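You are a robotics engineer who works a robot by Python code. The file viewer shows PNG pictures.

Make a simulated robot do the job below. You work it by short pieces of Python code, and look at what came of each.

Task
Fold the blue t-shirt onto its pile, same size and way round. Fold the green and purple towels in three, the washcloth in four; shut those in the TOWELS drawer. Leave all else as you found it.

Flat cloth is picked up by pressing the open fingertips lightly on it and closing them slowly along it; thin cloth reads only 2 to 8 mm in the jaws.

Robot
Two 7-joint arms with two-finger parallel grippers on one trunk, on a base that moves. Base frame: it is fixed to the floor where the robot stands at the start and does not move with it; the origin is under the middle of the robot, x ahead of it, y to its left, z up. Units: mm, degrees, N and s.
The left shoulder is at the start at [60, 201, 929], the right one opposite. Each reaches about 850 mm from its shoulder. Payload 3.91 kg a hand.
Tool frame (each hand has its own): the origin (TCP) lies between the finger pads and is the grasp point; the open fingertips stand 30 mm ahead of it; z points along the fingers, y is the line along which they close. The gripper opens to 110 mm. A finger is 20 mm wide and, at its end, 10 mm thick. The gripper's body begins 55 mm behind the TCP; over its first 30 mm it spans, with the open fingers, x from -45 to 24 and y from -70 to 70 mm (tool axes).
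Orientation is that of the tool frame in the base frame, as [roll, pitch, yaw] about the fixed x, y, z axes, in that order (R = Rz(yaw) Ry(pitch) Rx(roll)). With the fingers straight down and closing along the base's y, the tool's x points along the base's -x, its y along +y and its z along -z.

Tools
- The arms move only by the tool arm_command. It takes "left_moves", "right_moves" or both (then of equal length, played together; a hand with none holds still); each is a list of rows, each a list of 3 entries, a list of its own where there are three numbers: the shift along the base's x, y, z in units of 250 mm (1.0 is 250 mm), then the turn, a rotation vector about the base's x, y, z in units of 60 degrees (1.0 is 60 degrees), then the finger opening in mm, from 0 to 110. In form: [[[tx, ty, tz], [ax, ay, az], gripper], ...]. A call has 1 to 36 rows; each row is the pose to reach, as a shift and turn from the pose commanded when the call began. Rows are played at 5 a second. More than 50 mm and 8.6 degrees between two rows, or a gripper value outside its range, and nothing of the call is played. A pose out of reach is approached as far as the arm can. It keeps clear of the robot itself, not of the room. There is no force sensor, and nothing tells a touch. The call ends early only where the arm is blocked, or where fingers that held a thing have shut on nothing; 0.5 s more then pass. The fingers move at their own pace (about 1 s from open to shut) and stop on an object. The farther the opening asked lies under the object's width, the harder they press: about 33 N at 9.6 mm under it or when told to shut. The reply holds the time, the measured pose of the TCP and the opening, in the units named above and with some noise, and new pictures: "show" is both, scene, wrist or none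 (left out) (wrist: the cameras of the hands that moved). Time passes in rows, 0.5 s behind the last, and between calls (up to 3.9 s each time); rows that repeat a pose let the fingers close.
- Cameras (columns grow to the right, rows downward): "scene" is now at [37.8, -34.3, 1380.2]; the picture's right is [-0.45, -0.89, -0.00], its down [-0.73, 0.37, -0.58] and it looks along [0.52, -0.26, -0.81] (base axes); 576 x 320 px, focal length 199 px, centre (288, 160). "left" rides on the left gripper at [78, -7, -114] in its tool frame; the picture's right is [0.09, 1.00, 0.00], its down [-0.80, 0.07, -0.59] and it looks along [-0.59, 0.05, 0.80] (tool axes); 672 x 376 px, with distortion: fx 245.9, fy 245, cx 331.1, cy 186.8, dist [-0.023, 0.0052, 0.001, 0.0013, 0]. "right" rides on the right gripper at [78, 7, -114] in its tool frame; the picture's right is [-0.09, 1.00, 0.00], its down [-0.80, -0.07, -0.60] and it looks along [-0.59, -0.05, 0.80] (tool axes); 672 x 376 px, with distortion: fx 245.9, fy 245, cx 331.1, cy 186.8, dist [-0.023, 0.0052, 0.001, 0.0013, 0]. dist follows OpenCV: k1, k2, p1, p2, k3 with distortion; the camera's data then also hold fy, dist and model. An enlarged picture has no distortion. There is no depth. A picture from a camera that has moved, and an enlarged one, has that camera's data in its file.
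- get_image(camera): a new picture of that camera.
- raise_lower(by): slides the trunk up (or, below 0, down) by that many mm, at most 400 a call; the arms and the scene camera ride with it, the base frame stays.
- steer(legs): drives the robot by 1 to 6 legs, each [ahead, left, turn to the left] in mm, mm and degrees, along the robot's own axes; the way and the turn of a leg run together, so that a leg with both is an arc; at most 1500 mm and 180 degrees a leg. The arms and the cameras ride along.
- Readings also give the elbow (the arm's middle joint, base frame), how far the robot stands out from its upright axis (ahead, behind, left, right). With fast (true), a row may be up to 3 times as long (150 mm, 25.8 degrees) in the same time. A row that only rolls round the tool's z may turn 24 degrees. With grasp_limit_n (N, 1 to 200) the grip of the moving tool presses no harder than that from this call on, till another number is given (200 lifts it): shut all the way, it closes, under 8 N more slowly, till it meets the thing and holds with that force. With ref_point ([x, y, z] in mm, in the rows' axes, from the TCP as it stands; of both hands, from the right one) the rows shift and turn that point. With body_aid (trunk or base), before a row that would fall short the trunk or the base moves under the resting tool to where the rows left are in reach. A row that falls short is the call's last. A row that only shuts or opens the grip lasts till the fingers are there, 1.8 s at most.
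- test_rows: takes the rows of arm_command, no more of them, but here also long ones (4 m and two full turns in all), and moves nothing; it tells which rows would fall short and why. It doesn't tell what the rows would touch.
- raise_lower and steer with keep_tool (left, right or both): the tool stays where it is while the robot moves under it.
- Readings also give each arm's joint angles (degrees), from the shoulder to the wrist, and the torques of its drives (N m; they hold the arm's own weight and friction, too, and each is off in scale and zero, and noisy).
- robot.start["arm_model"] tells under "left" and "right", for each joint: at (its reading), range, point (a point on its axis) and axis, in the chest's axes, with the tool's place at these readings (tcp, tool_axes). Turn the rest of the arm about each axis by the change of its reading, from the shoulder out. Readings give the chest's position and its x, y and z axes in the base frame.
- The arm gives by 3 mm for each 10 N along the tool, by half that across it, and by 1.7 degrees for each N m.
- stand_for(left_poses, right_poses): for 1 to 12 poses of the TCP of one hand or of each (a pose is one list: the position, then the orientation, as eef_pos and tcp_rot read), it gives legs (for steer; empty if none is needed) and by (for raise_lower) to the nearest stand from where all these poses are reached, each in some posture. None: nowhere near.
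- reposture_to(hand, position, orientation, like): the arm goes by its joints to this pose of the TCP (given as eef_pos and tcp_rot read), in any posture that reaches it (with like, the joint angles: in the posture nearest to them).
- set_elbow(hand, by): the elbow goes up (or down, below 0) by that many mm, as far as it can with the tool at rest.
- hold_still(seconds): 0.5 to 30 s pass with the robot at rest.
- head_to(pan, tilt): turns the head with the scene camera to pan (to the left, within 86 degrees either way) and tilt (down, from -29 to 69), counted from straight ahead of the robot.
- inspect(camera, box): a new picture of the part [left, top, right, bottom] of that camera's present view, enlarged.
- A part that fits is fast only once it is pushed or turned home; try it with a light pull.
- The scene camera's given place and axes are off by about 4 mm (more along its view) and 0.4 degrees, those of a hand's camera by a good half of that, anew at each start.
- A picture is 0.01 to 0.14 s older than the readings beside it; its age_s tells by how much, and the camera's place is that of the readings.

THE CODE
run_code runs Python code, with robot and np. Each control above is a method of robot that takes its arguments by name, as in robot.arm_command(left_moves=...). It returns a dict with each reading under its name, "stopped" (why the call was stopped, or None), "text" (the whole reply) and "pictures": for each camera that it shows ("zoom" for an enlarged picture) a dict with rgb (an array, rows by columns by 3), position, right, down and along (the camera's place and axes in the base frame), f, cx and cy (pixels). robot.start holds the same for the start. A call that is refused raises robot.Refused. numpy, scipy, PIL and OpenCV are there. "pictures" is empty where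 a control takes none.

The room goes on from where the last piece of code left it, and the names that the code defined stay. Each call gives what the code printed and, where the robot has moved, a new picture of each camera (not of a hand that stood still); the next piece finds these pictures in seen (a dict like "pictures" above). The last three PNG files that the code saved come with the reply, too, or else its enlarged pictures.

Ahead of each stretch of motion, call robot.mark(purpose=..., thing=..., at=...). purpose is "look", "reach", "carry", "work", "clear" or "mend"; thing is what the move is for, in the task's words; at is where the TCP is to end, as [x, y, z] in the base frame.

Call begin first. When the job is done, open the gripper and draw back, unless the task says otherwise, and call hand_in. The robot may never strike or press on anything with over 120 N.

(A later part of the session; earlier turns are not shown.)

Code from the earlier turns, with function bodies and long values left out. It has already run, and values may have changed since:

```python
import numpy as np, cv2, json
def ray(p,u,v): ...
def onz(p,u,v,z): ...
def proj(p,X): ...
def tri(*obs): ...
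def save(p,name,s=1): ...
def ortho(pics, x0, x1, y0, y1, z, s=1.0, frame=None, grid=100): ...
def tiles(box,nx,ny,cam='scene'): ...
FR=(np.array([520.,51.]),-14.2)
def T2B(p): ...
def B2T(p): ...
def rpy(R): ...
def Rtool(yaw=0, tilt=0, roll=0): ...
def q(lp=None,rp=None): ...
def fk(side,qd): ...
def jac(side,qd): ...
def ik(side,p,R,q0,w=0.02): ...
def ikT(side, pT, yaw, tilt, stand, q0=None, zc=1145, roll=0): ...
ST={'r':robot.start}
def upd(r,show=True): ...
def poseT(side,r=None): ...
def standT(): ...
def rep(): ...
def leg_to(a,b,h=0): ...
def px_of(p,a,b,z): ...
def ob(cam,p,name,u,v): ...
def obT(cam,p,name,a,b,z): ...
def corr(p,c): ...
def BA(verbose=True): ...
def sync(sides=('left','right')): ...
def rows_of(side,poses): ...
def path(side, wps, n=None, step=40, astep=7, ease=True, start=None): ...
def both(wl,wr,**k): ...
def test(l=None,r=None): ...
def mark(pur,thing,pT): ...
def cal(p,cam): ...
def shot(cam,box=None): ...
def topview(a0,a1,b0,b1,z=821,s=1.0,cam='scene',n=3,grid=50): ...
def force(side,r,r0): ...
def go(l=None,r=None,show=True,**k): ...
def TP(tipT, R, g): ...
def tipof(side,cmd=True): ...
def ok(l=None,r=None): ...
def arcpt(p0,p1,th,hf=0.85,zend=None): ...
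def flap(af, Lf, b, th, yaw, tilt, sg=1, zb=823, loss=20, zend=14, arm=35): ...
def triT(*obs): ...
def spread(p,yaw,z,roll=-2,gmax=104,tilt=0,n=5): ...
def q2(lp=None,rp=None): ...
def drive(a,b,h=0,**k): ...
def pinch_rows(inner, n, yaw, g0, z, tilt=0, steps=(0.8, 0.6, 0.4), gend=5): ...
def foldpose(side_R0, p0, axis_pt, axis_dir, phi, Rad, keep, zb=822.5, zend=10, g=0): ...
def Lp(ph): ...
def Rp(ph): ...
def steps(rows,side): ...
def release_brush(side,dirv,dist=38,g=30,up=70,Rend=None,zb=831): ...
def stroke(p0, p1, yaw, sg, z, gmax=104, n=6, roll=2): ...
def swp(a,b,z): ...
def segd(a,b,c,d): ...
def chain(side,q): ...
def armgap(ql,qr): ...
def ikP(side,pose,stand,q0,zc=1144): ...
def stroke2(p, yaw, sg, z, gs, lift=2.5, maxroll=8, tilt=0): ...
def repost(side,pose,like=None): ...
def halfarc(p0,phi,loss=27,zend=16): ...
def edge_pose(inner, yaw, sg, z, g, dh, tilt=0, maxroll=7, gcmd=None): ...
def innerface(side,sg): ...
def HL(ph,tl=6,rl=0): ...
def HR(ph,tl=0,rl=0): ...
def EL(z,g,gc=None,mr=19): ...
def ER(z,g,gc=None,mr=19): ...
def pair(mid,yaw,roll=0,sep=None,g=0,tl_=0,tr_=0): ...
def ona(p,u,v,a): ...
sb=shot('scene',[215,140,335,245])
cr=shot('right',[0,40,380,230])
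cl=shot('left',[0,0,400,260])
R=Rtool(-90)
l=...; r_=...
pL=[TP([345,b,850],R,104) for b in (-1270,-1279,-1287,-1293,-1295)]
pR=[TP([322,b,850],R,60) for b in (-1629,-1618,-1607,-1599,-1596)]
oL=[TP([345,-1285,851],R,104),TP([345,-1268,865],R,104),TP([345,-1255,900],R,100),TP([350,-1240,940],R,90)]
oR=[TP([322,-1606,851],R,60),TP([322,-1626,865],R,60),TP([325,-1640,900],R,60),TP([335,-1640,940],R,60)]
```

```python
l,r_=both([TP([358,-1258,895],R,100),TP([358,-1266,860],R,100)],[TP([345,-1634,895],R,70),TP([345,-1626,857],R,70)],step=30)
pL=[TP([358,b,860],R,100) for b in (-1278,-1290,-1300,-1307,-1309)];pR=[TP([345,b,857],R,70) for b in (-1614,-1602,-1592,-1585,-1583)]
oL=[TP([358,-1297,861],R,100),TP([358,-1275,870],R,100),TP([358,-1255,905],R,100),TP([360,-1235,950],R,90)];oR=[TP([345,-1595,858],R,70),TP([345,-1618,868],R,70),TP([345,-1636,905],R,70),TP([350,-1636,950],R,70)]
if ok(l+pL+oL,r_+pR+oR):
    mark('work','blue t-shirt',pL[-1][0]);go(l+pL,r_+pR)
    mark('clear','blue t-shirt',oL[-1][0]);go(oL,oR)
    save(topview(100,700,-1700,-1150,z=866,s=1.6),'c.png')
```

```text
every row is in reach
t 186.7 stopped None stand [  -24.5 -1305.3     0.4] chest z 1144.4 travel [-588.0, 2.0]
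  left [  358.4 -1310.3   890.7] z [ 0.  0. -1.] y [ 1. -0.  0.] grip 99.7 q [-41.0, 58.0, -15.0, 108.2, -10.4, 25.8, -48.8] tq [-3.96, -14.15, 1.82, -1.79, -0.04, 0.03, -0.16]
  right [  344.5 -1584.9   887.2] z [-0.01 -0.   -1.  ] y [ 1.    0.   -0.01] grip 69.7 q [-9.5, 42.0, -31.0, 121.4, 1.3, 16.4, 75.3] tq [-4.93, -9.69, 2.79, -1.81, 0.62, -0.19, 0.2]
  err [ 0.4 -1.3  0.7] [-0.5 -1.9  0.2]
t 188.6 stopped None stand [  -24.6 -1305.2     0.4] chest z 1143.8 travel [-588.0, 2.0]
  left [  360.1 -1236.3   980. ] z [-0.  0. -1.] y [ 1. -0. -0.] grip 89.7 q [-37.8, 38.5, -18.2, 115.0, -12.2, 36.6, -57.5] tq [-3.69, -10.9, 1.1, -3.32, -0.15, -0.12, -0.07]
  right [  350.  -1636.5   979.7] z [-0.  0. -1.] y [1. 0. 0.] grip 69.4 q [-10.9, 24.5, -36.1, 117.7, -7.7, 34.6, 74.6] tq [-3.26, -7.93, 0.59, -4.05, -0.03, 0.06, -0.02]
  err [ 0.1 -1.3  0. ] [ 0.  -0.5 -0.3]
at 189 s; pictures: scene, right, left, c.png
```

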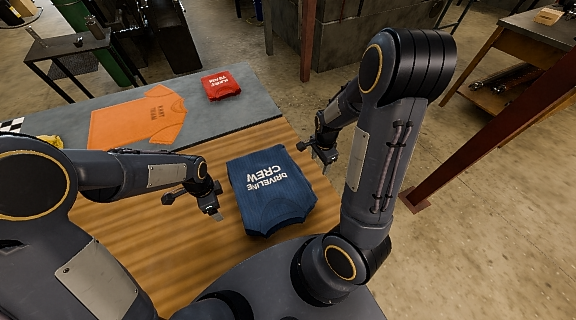

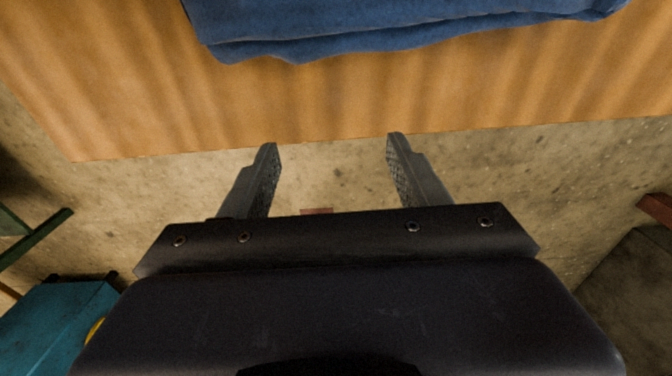

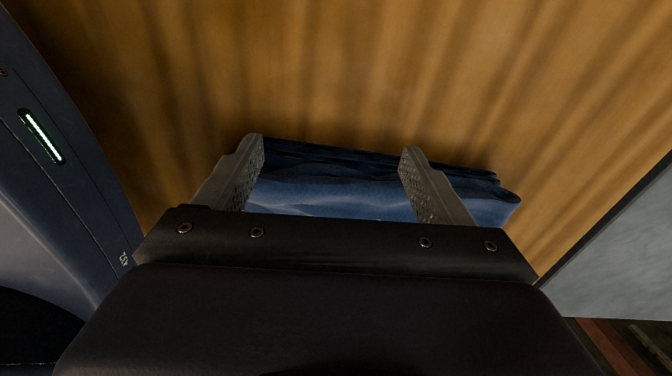

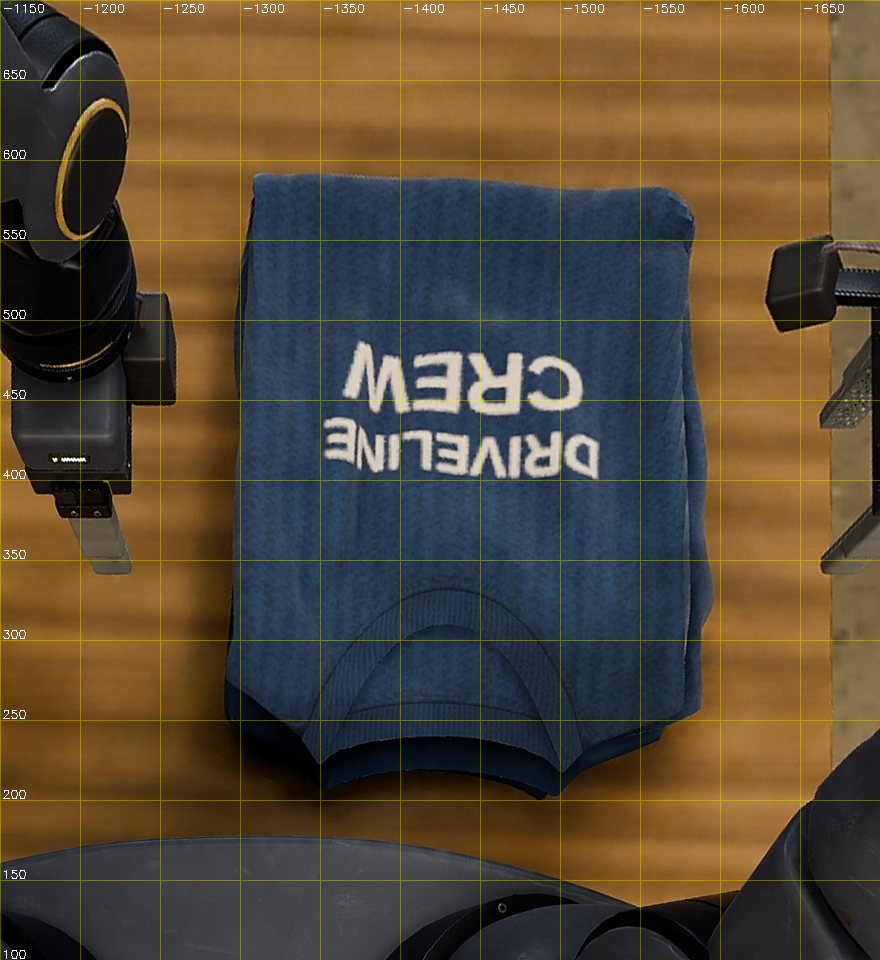

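```python
l,r_=both([TP([360,-1000,990],Rtool(-10),50)],[TP([365,-1610,990],Rtool(-10),50)],astep=8,step=45)
if ok(l,r_):
    mark('reach','green towel',[420,-80,1020]);go(l,r_)
    drive(-50,-400,0)
    res=robot.head_to(pan=5,tilt=58);ST['r']=res
    save(topview(-50,820,-750,50,z=830,s=1.3),'a.png')
```

```text
every row is in reach
t 192.1 stopped None stand [  -24.5 -1305.2     0.4] chest z 1144.0 travel [-588.0, 2.0]
  left [  360.8 -1001.5  1019.5] z [-0. -0. -1.] y [ 0.17  0.98 -0.  ] grip 49.7 q [-26.7, 23.5, -47.3, 115.2, -3.0, 42.2, -25.4] tq [-3.13, -7.67, 0.26, -3.72, -0.07, -0.11, 0.03]
  right [  365.6 -1610.6  1019.9] z [ 0.  0. -1.] y [0.17 0.99 0.  ] grip 51.5 q [-3.0, 18.2, -17.6, 115.0, -20.1, 44.5, 10.7] tq [-2.96, -7.76, 1.84, -4.4, 0.04, 0.0, 0.02]
  err [ 0.8 -1.5 -0.5] [ 0.6 -0.6 -0.1]
t 197.0 stopped None stand [ -44.9 -398.1   -0.1] chest z 1144.0 travel [-588.0, 2.0]
  left [ 339.7  -96.8 1019.7] z [-0. -0. -1.] y [ 0.18  0.98 -0.  ] grip 49.7 q [-26.7, 23.5, -47.3, 115.2, -3.0, 42.2, -25.4] tq [-3.91, -7.75, 0.27, -3.79, -0.16, -0.13, -0.05]
  right [ 339.1 -705.8 1019.7] z [ 0.  0. -1.] y [0.18 0.98 0.  ] grip 51.5 q [-3.1, 18.2, -17.6, 115.1, -20.1, 44.5, 10.8] tq [-2.75, -7.81, 2.03, -4.41, 0.13, -0.02, -0.03]
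at 198 s; pictures: scene, right, left, a.png
```

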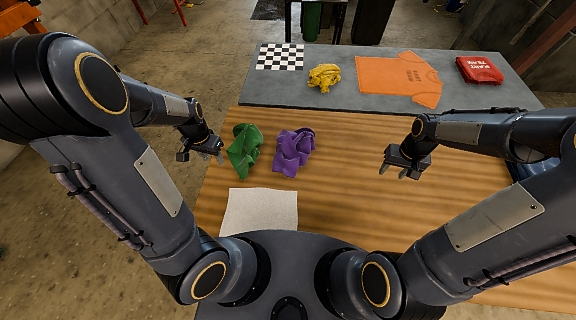

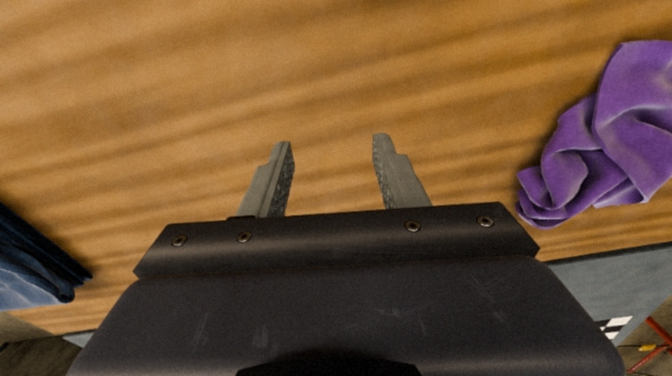

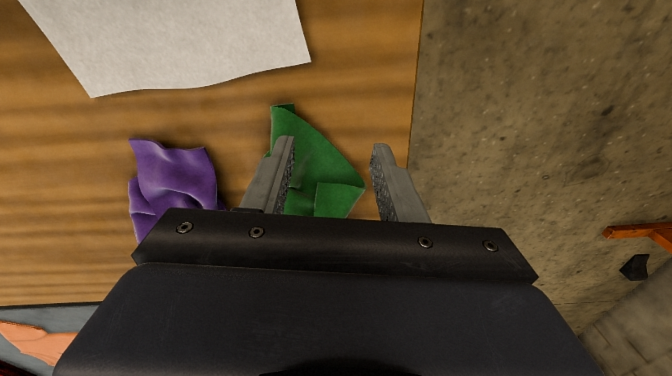

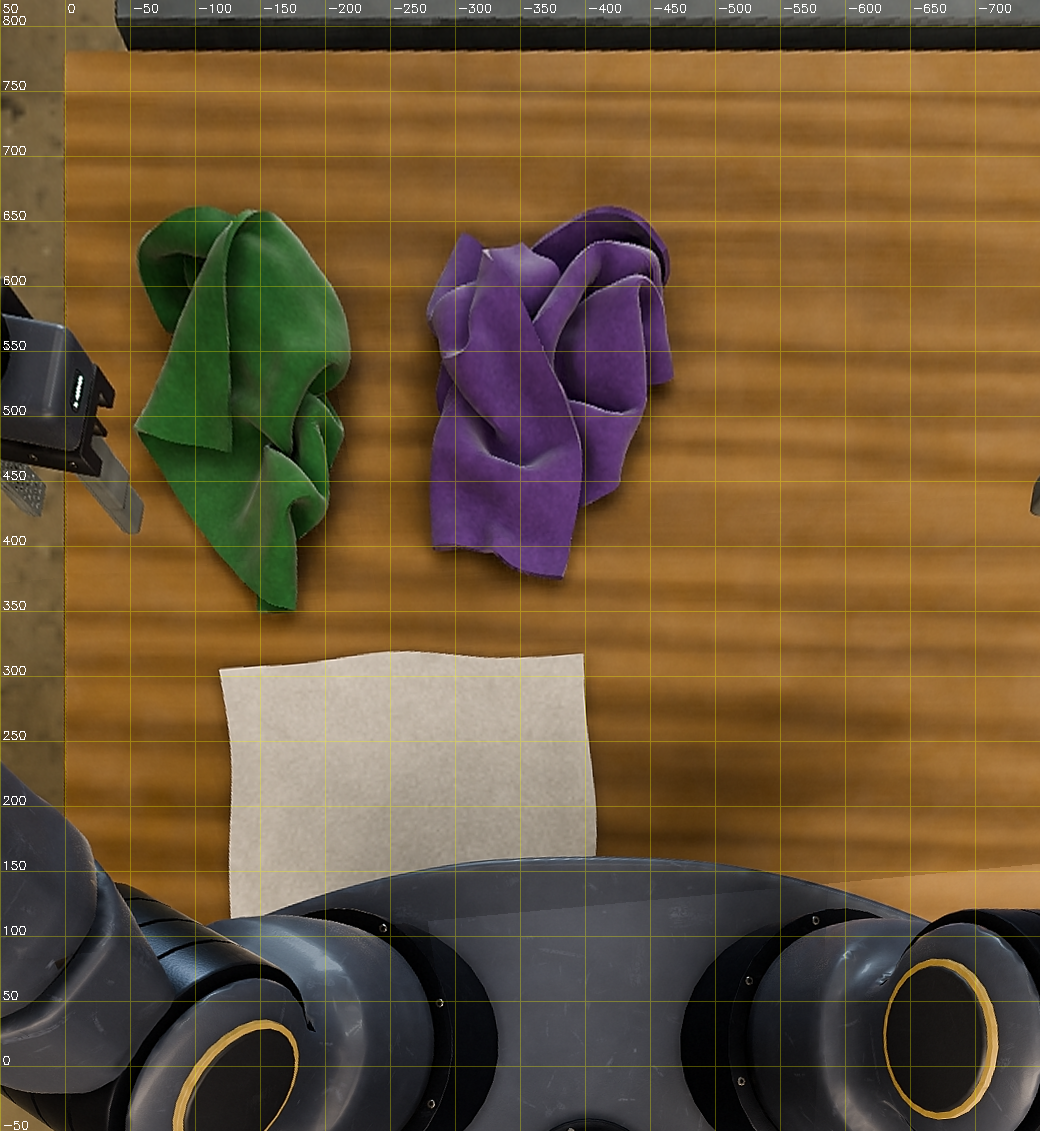

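```python
g1=shot('scene',[200,118,290,186]);save(g1,'a.png',2)
g2=shot('left',[235,90,415,220]);save(g2,'b.png',2)
g3=shot('scene',[255,120,335,182]);save(g3,'c.png',2)
```

```text
at 198 s; pictures: a.png, b.png, c.png
```

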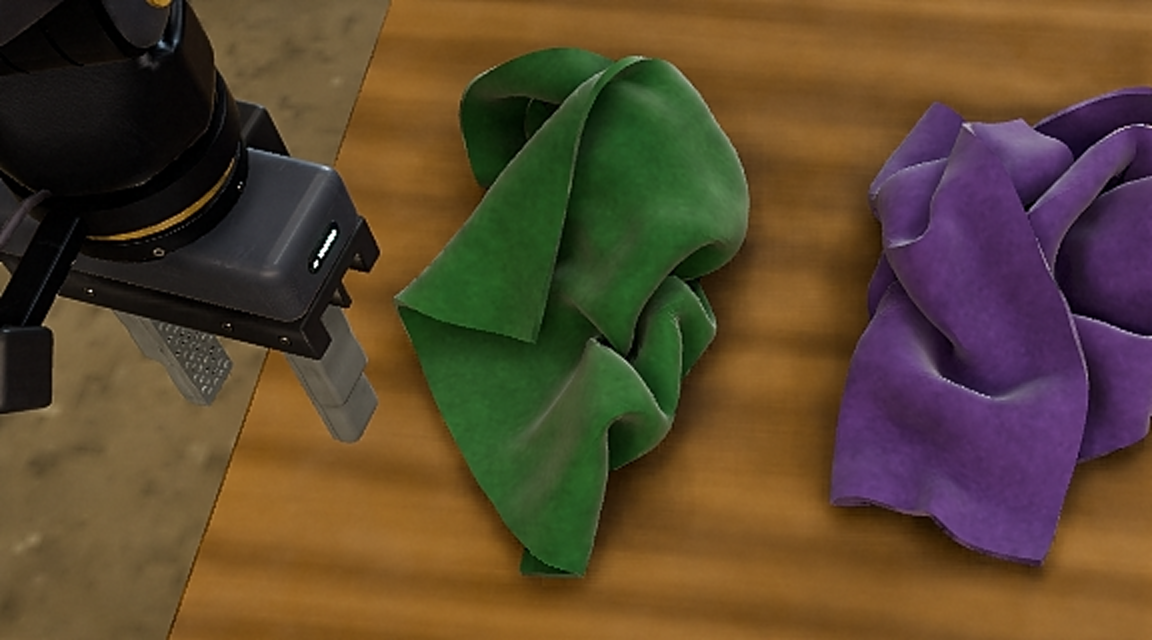

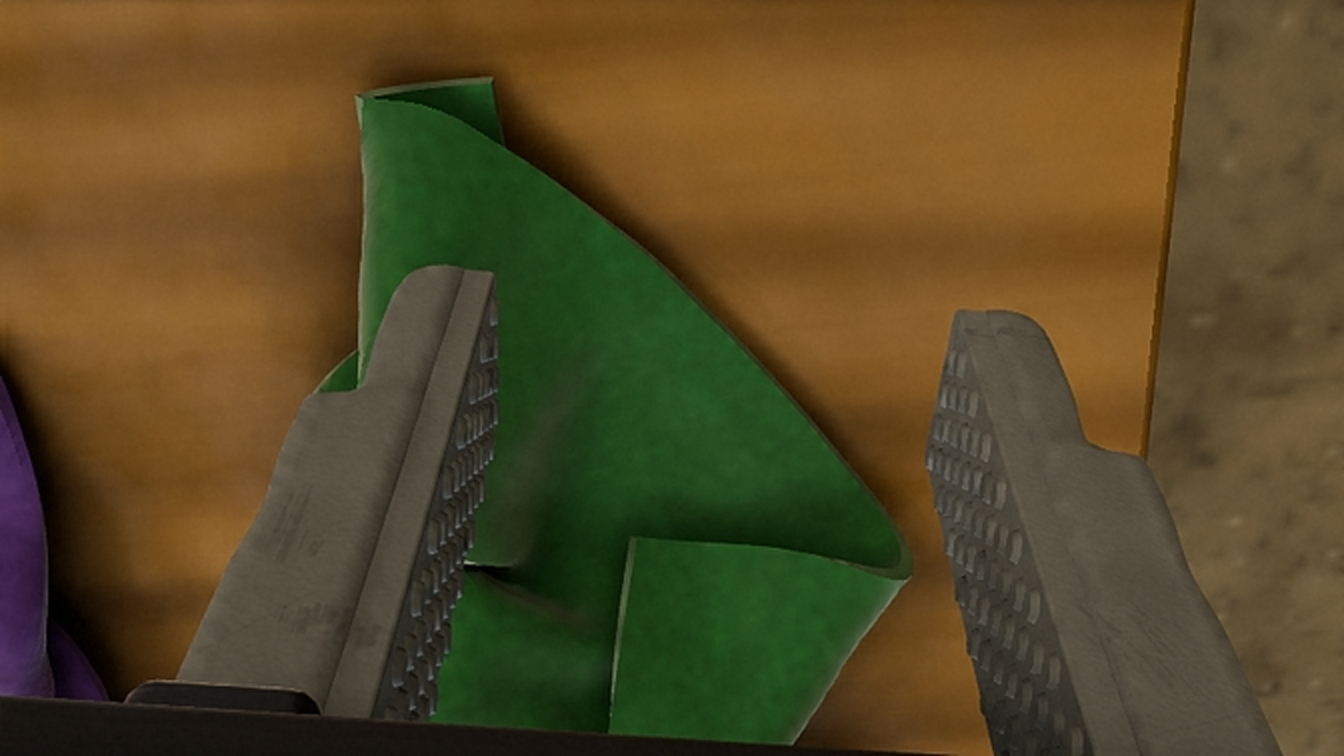

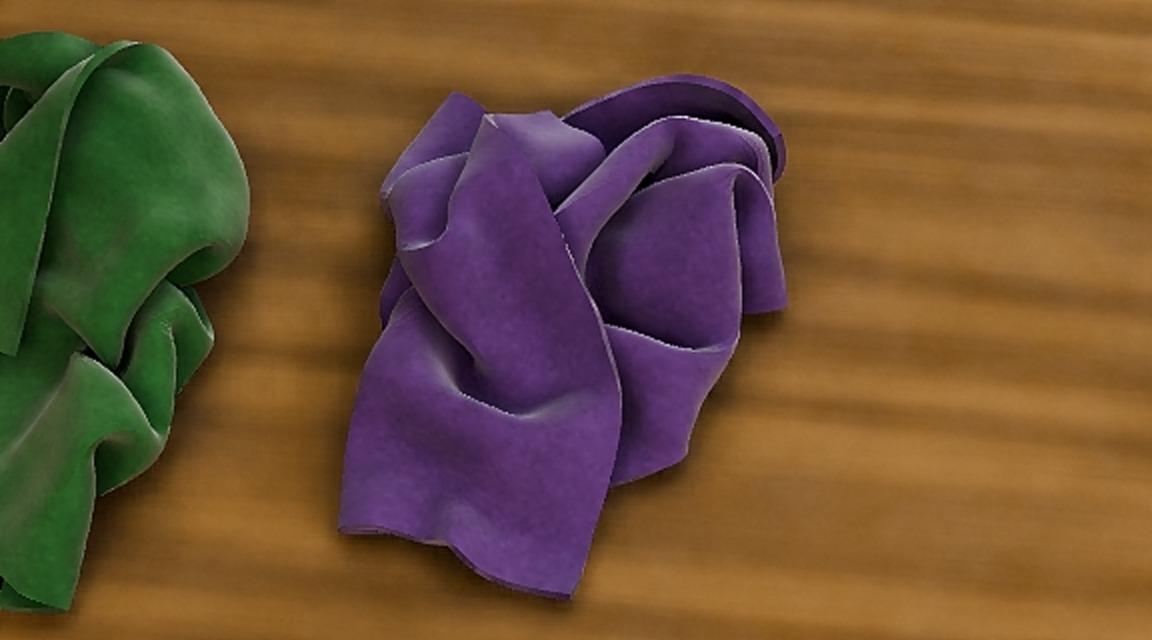

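```python
print('G1',triT((g1,534,342),(g2,630,537)),'fold',triT((g1,396,299),(g2,910,575)))
print('G2',triT((g1,521,575),(g2,492,78)),'tipfold',triT((g1,585,575),(g2,357,97)))
print('crease',triT((g1,592,338),(g2,500,566)))
def epi(pa,ua,va,pb,zs=(820,830,840,850,860,870,880,890)):
    return [(z,(proj(pb,onz(pa,ua/2,va/2,z))[0][0]*2).round().tolist()) for z in zs]
print(epi(g2,720,320,g1)); print(epi(g2,760,546,g1)); print(epi(g2,612,700,g1))
save(shot('left',[300,160,380,205]),'a.png',2); save(shot('scene',[222,140,258,165]),'b.png',2)
```

```text
G1 (array([ 470. , -129.3,  835.8]), [1.0, 1.0]) fold (array([486.4, -57.7, 839.6]), [1.2, 1.2])
G2 (array([ 355.2, -145.5,  817.8]), [1.2, 1.2]) tipfold (array([ 355.8, -175.7,  821.3]), [0.8, 0.8])
crease (array([ 466.2, -161.1,  849.5]), [1.0, 1.0])
[(820, [459.0, 442.0]), (830, [450.0, 440.0]), (840, [442.0, 438.0]), (850, [433.0, 437.0]), (860, [423.0, 435.0]), (870, [414.0, 433.0]), (880, [404.0, 431.0]), (890, [394.0, 430.0])]
[(820, [483.0, 321.0]), (830, [475.0, 321.0]), (840, [466.0, 322.0]), (850, [457.0, 323.0]), (860, [447.0, 324.0]), (870, [437.0, 325.0]), (880, [428.0, 325.0]), (890, [417.0, 326.0])]
[(820, [600.0, 243.0]), (830, [590.0, 245.0]), (840, [579.0, 247.0]), (850, [567.0, 250.0]), (860, [556.0, 252.0]), (870, [544.0, 254.0]), (880, [532.0, 257.0]), (890, [519.0, 259.0])]
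at 198 s; pictures: a.png, b.png
```

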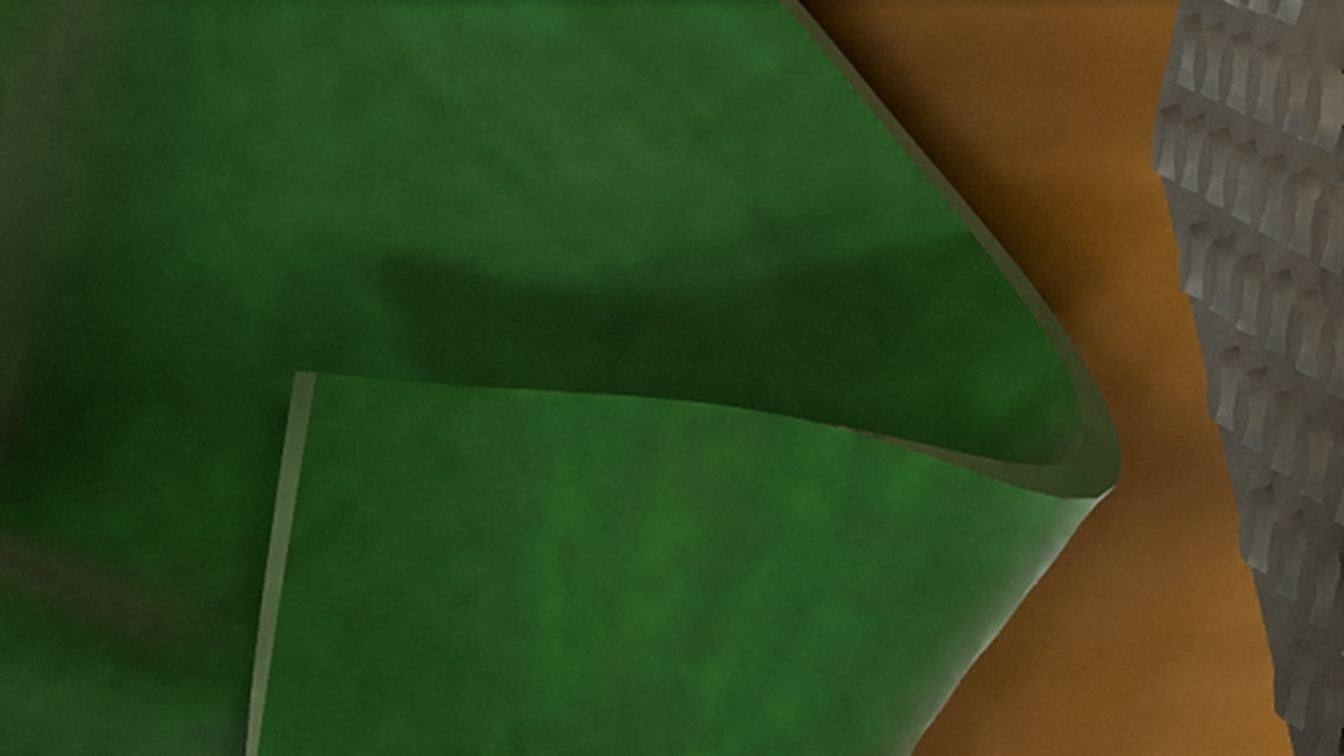

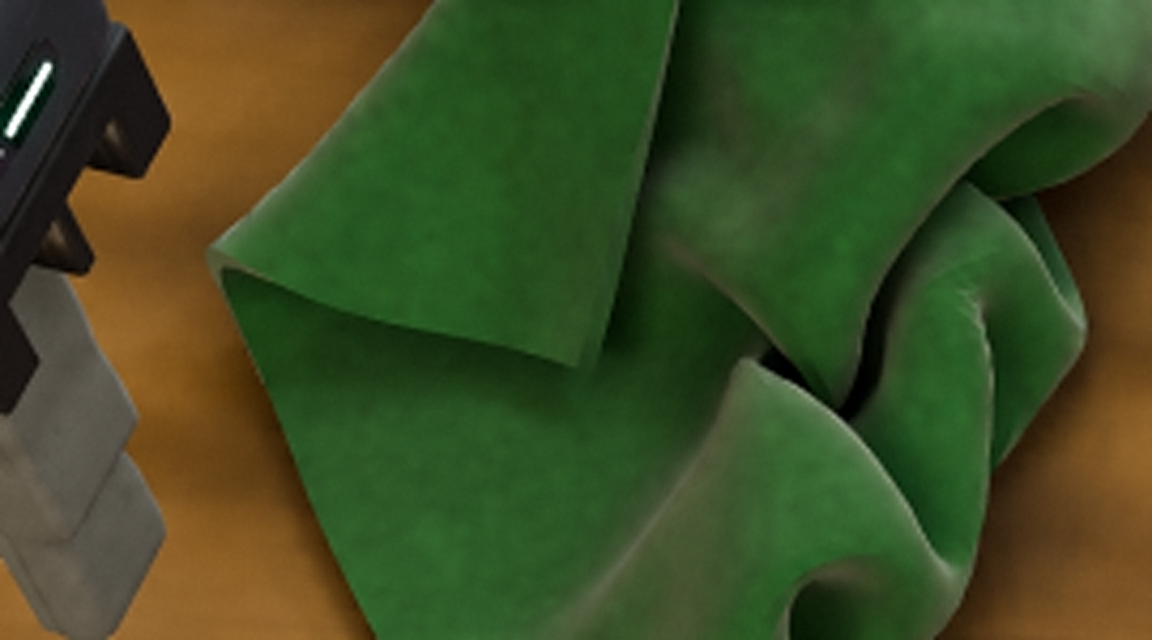

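```python
VA={'scene':[cal(t,'scene') for t in tiles([215,118,325,185],2,2)],'left':[cal(t,'left') for t in tiles([110,85,400,225],3,2,'left')]}
print(q2(None,[TP([497,-113,826],Rtool(80),34)]))
mark('reach','green towel',[405,-706,1020])
drive(18,-395,0)
VB={'scene':[cal(t,'scene') for t in tiles([210,128,330,205],2,2)],'left':[cal(t,'left') for t in tiles([80,30,400,225],3,2,'left')]}
save(shot('left',[180,20,460,225]),'a.png',2)
```

```text
legs: [[0.0, 0.0, 60.0]] by: 0.0 -> [ -45. -398.]
t 199.9 stopped None stand [  17.9 -399.9   -0.3] chest z 1144.0 travel [-588.0, 2.0]
  left [ 402.1  -92.4 1019.7] z [-0. -0. -1.] y [ 0.18  0.98 -0.  ] grip 49.7 q [-26.7, 23.5, -47.3, 115.2, -3.1, 42.2, -25.4] tq [-3.02, -7.81, 0.51, -3.87, -0.13, -0.2, -0.1]
  right [ 402.6 -701.4 1019.9] z [ 0.  0. -1.] y [0.18 0.98 0.  ] grip 51.5 q [-3.0, 18.1, -17.6, 115.1, -20.1, 44.5, 10.8] tq [-2.98, -7.92, 1.75, -4.35, 0.03, -0.06, 0.02]
at 200 s; pictures: scene, right, left, a.png
```

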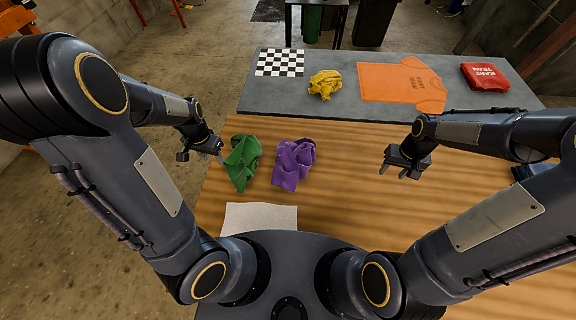

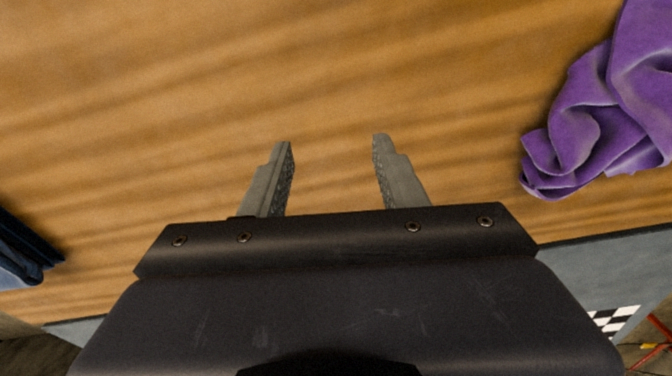

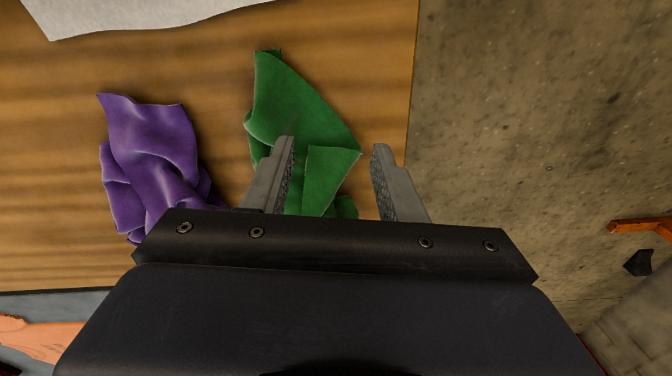

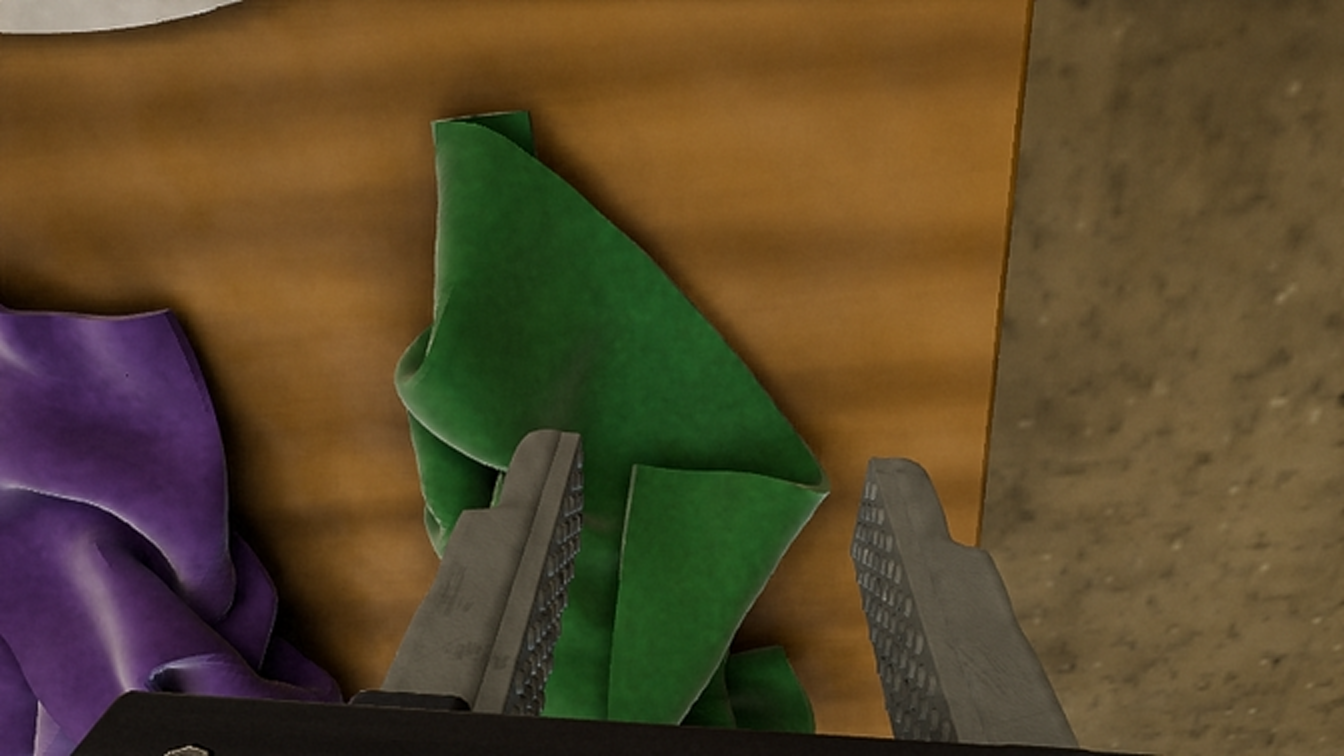

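```python
from scipy.ndimage import gaussian_filter, uniform_filter
def sweep(views,a0,a1,b0,b1,zs,s=1.5,win=7,pairs=None):
    pairs=pairs or [(i,j) for i in range(len(views)) for j in range(i)]
    C=[]
    for z in zs:
        G=[]
        for v in views:
            o=ortho(v,a0,a1,b0,b1,z,s,frame=FR,grid=0).astype(np.float32).sum(2)
            lg=np.log(o+10);h=gaussian_filter(lg,0.9*s)-gaussian_filter(lg,4*s);G.append((h,o>0))
        c=0
        for i,j in pairs:
            x,y=G[i][0],G[j][0];f=lambda t:gaussian_filter(t,win*s/1.5)
            c=c+np.where(G[i][1]&G[j][1],f(x*y)/np.sqrt(f(x*x)*f(y*y)+1e-10),0)
        C.append(c/len(pairs))
    C=np.array(C);return np.array(zs)[C.argmax(0)],C.max(0)
def showH(H,Q,img,a1,b1,s,step=20,thr=0.4,up=3):
    im=cv2.resize(img,None,fx=up,fy=up,interpolation=cv2.INTER_CUBIC)
    for i in range(int(step*s/2),H.shape[0],int(step*s)):
        for j in range(int(step*s/2),H.shape[1],int(step*s)):
            if Q[i,j]>thr: cv2.putText(im,'%d'%(H[i,j]-820),(j*up-10,i*up+5),cv2.FONT_HERSHEY_SIMPLEX,0.45,(255,255,255),1)
    return im
zs=np.arange(816,900,1.5)
H,Q=sweep([VA['left'],VB['left']],330,570,-230,-30,zs)
img=ortho(VB['left'],330,570,-230,-30,835,1.5,frame=FR,grid=50)
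A=showH(H,Q,img,570,-30,1.5,step=12,up=2)
H2,Q2=sweep([VA['scene'],VB['scene'],VB['left']],330,570,-230,-30,zs,pairs=[(0,2),(1,2)])
B=showH(H2,Q2,img,570,-30,1.5,step=12,up=2)
save(np.concatenate([A,B],1),'a.png')
```

```text
at 200 s; pictures: a.png
```

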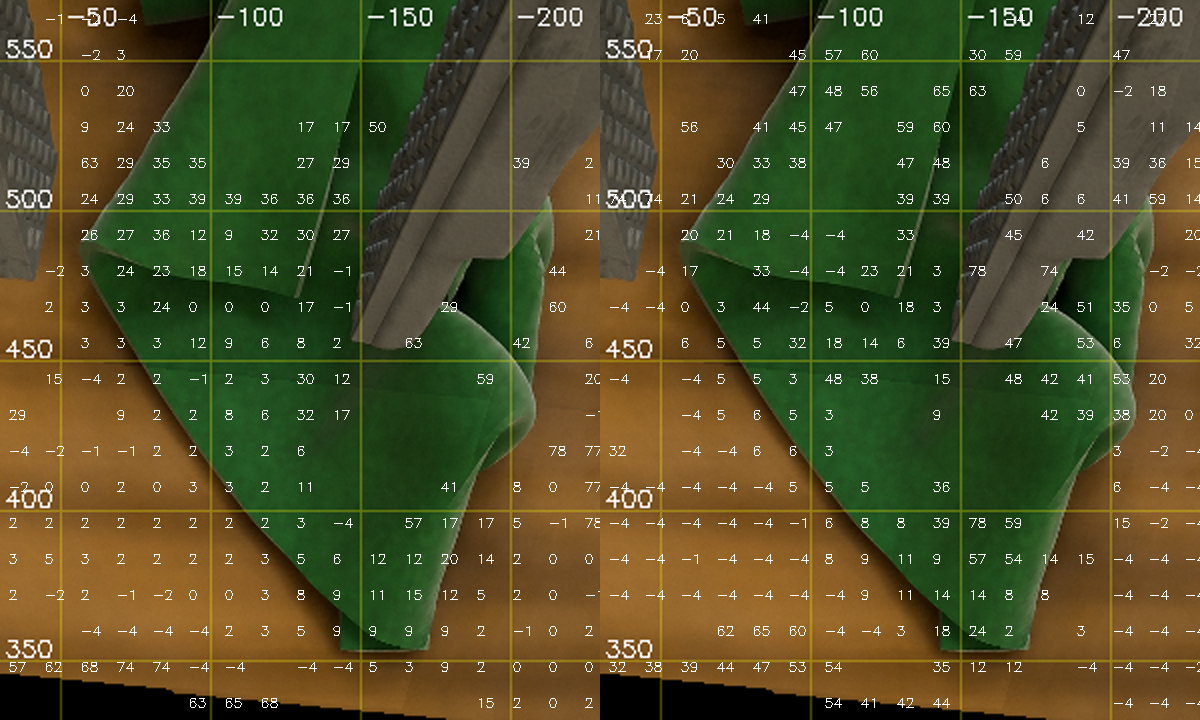

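```python
import time, inspect as _ins
rep()
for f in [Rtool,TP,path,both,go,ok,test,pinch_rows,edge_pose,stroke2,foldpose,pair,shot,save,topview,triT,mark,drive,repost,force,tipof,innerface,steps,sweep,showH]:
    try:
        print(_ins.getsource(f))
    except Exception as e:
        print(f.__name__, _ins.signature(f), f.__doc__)
```

```text
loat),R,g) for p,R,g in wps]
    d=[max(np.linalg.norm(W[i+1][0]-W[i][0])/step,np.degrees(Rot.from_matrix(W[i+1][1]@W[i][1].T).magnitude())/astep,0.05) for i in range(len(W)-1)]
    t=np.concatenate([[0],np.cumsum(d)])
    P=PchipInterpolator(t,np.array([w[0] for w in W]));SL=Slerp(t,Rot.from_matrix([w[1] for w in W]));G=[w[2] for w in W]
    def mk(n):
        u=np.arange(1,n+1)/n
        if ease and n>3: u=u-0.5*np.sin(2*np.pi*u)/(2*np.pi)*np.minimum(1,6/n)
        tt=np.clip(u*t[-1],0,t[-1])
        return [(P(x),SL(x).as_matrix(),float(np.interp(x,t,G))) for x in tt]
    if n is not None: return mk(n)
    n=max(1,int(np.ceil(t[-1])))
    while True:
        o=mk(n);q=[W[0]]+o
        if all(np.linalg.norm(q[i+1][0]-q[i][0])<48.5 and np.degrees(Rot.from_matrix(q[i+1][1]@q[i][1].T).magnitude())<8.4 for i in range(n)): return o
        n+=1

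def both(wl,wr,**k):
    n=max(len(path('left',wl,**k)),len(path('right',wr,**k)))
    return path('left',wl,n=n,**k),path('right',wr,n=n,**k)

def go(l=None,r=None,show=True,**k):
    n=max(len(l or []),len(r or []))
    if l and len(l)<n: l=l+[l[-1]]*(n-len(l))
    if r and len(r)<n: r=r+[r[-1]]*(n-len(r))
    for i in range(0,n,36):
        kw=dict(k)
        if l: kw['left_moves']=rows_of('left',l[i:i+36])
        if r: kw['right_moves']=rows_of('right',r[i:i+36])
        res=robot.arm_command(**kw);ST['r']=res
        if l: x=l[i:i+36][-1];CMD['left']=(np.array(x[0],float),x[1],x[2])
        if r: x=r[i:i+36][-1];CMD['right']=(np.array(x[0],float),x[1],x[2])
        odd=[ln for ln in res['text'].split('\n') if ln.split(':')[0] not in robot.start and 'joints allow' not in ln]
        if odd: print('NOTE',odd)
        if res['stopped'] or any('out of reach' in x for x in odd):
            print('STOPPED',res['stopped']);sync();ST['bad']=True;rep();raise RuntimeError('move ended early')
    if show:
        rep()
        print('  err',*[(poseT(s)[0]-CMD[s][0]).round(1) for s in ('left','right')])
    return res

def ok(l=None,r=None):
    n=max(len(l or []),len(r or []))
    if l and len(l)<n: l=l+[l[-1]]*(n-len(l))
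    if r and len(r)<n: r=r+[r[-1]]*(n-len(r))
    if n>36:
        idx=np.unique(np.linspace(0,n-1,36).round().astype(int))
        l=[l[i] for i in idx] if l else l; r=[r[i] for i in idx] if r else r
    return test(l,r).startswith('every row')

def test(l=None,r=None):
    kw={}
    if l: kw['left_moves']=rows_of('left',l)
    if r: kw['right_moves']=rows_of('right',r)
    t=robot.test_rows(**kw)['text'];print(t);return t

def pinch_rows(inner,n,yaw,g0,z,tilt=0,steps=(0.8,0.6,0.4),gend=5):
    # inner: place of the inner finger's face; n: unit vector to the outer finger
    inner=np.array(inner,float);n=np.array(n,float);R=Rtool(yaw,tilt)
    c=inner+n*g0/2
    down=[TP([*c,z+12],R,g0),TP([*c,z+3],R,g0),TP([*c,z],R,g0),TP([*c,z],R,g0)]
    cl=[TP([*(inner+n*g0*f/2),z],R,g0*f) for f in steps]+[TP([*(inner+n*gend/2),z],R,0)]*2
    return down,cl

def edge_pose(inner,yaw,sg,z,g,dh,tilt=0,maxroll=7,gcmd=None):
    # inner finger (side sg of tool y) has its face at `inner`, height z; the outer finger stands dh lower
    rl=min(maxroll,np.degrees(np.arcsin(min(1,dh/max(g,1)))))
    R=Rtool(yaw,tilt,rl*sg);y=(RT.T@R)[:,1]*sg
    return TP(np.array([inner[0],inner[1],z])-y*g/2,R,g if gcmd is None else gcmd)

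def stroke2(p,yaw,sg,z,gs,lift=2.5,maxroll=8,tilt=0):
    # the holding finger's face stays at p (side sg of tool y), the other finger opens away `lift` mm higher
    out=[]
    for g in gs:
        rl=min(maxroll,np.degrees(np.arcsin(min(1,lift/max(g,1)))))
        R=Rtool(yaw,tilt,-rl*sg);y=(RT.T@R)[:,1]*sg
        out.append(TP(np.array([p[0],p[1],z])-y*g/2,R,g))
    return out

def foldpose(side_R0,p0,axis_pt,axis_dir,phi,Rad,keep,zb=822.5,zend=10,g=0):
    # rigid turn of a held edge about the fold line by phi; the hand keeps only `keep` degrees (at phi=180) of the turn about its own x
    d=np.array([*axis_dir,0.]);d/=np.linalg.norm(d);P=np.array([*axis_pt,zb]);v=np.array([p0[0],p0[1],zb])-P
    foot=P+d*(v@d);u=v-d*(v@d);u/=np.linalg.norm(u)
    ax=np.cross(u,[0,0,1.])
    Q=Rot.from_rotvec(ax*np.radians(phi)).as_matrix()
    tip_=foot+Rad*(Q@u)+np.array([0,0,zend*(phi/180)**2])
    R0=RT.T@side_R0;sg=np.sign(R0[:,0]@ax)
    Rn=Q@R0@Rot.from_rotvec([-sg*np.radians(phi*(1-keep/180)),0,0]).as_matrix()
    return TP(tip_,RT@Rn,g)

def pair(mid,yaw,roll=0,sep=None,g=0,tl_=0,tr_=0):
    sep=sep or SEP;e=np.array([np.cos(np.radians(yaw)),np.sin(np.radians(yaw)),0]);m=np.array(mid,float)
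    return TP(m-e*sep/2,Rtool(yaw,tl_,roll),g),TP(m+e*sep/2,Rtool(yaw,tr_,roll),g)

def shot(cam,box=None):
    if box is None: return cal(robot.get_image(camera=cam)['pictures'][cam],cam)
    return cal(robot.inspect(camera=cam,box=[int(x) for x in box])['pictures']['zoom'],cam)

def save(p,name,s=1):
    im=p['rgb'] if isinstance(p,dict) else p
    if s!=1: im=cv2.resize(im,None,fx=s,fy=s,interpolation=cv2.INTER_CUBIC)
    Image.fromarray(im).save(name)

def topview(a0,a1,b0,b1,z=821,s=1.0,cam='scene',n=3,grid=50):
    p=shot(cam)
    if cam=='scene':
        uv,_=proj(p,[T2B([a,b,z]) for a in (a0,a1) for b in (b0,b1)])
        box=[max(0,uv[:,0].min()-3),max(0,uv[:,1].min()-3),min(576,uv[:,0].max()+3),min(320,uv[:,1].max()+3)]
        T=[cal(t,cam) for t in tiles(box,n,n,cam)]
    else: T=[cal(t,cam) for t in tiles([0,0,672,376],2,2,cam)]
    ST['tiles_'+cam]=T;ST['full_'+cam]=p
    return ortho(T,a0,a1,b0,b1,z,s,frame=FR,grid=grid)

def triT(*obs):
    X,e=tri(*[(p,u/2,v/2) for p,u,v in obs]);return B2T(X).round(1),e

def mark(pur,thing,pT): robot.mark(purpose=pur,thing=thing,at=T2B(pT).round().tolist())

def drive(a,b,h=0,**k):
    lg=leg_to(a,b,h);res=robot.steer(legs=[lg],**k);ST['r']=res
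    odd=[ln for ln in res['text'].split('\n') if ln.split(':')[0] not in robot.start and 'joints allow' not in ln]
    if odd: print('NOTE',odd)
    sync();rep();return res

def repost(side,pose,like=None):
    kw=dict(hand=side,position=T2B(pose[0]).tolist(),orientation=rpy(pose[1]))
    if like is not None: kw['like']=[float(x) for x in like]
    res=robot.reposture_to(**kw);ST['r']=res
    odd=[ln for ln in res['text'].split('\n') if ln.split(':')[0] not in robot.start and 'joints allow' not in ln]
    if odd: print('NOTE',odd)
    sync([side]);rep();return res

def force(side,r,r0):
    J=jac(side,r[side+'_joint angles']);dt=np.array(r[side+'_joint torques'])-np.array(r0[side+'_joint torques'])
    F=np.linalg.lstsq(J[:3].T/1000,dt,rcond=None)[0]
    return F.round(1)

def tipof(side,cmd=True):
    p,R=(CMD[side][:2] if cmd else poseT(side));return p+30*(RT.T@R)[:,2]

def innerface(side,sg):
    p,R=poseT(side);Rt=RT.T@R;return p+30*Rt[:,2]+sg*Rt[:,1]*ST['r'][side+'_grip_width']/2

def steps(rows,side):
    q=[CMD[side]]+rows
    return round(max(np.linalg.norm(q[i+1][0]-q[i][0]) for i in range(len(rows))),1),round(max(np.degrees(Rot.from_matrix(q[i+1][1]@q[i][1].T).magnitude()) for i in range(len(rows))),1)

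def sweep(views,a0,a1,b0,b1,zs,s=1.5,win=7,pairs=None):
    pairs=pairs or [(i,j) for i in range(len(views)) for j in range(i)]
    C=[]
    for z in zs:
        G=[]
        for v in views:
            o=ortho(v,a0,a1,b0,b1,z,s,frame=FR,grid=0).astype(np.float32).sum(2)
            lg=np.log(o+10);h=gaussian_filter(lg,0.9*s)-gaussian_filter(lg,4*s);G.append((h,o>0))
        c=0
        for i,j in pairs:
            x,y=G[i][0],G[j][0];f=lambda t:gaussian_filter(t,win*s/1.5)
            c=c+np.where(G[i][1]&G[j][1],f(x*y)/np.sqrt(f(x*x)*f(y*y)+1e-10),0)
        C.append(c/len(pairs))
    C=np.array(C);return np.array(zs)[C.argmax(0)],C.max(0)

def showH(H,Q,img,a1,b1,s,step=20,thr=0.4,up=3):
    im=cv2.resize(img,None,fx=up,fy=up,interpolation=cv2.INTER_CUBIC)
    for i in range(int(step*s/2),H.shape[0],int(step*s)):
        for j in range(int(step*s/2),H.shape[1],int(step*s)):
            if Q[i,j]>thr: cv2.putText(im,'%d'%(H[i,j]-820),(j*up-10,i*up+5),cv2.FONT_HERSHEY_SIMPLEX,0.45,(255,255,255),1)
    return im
at 200 s; pictures: none, as the robot has not moved
```

```python
rep()
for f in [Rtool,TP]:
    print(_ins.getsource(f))
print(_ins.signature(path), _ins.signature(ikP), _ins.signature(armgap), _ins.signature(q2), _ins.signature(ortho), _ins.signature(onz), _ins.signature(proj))
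s_=shot('scene');save(s_,'s.png',2)
tv=topview(0,795,-900,0,z=825,s=1.2);save(tv,'tv.png')
l_=shot('left');save(l_,'l.png',2)
```

```text
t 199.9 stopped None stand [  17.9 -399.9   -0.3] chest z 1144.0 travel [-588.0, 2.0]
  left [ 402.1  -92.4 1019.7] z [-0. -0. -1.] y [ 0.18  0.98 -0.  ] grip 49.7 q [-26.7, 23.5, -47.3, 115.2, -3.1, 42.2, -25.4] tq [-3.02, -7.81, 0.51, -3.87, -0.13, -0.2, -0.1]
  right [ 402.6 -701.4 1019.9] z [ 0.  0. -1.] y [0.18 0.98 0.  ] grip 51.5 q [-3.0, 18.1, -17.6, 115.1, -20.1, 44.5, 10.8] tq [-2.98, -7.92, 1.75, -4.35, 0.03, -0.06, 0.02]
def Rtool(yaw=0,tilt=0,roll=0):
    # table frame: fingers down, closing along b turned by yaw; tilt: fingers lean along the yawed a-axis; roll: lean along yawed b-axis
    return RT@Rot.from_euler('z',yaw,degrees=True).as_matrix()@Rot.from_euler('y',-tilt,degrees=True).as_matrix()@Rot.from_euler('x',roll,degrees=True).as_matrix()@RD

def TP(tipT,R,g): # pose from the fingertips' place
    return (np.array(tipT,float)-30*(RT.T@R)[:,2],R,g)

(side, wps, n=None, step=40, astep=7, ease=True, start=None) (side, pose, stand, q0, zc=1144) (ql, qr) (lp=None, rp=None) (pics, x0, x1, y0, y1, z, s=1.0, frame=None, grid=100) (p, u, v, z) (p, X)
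at 200 s; pictures: s.png, tv.png, l.png
```

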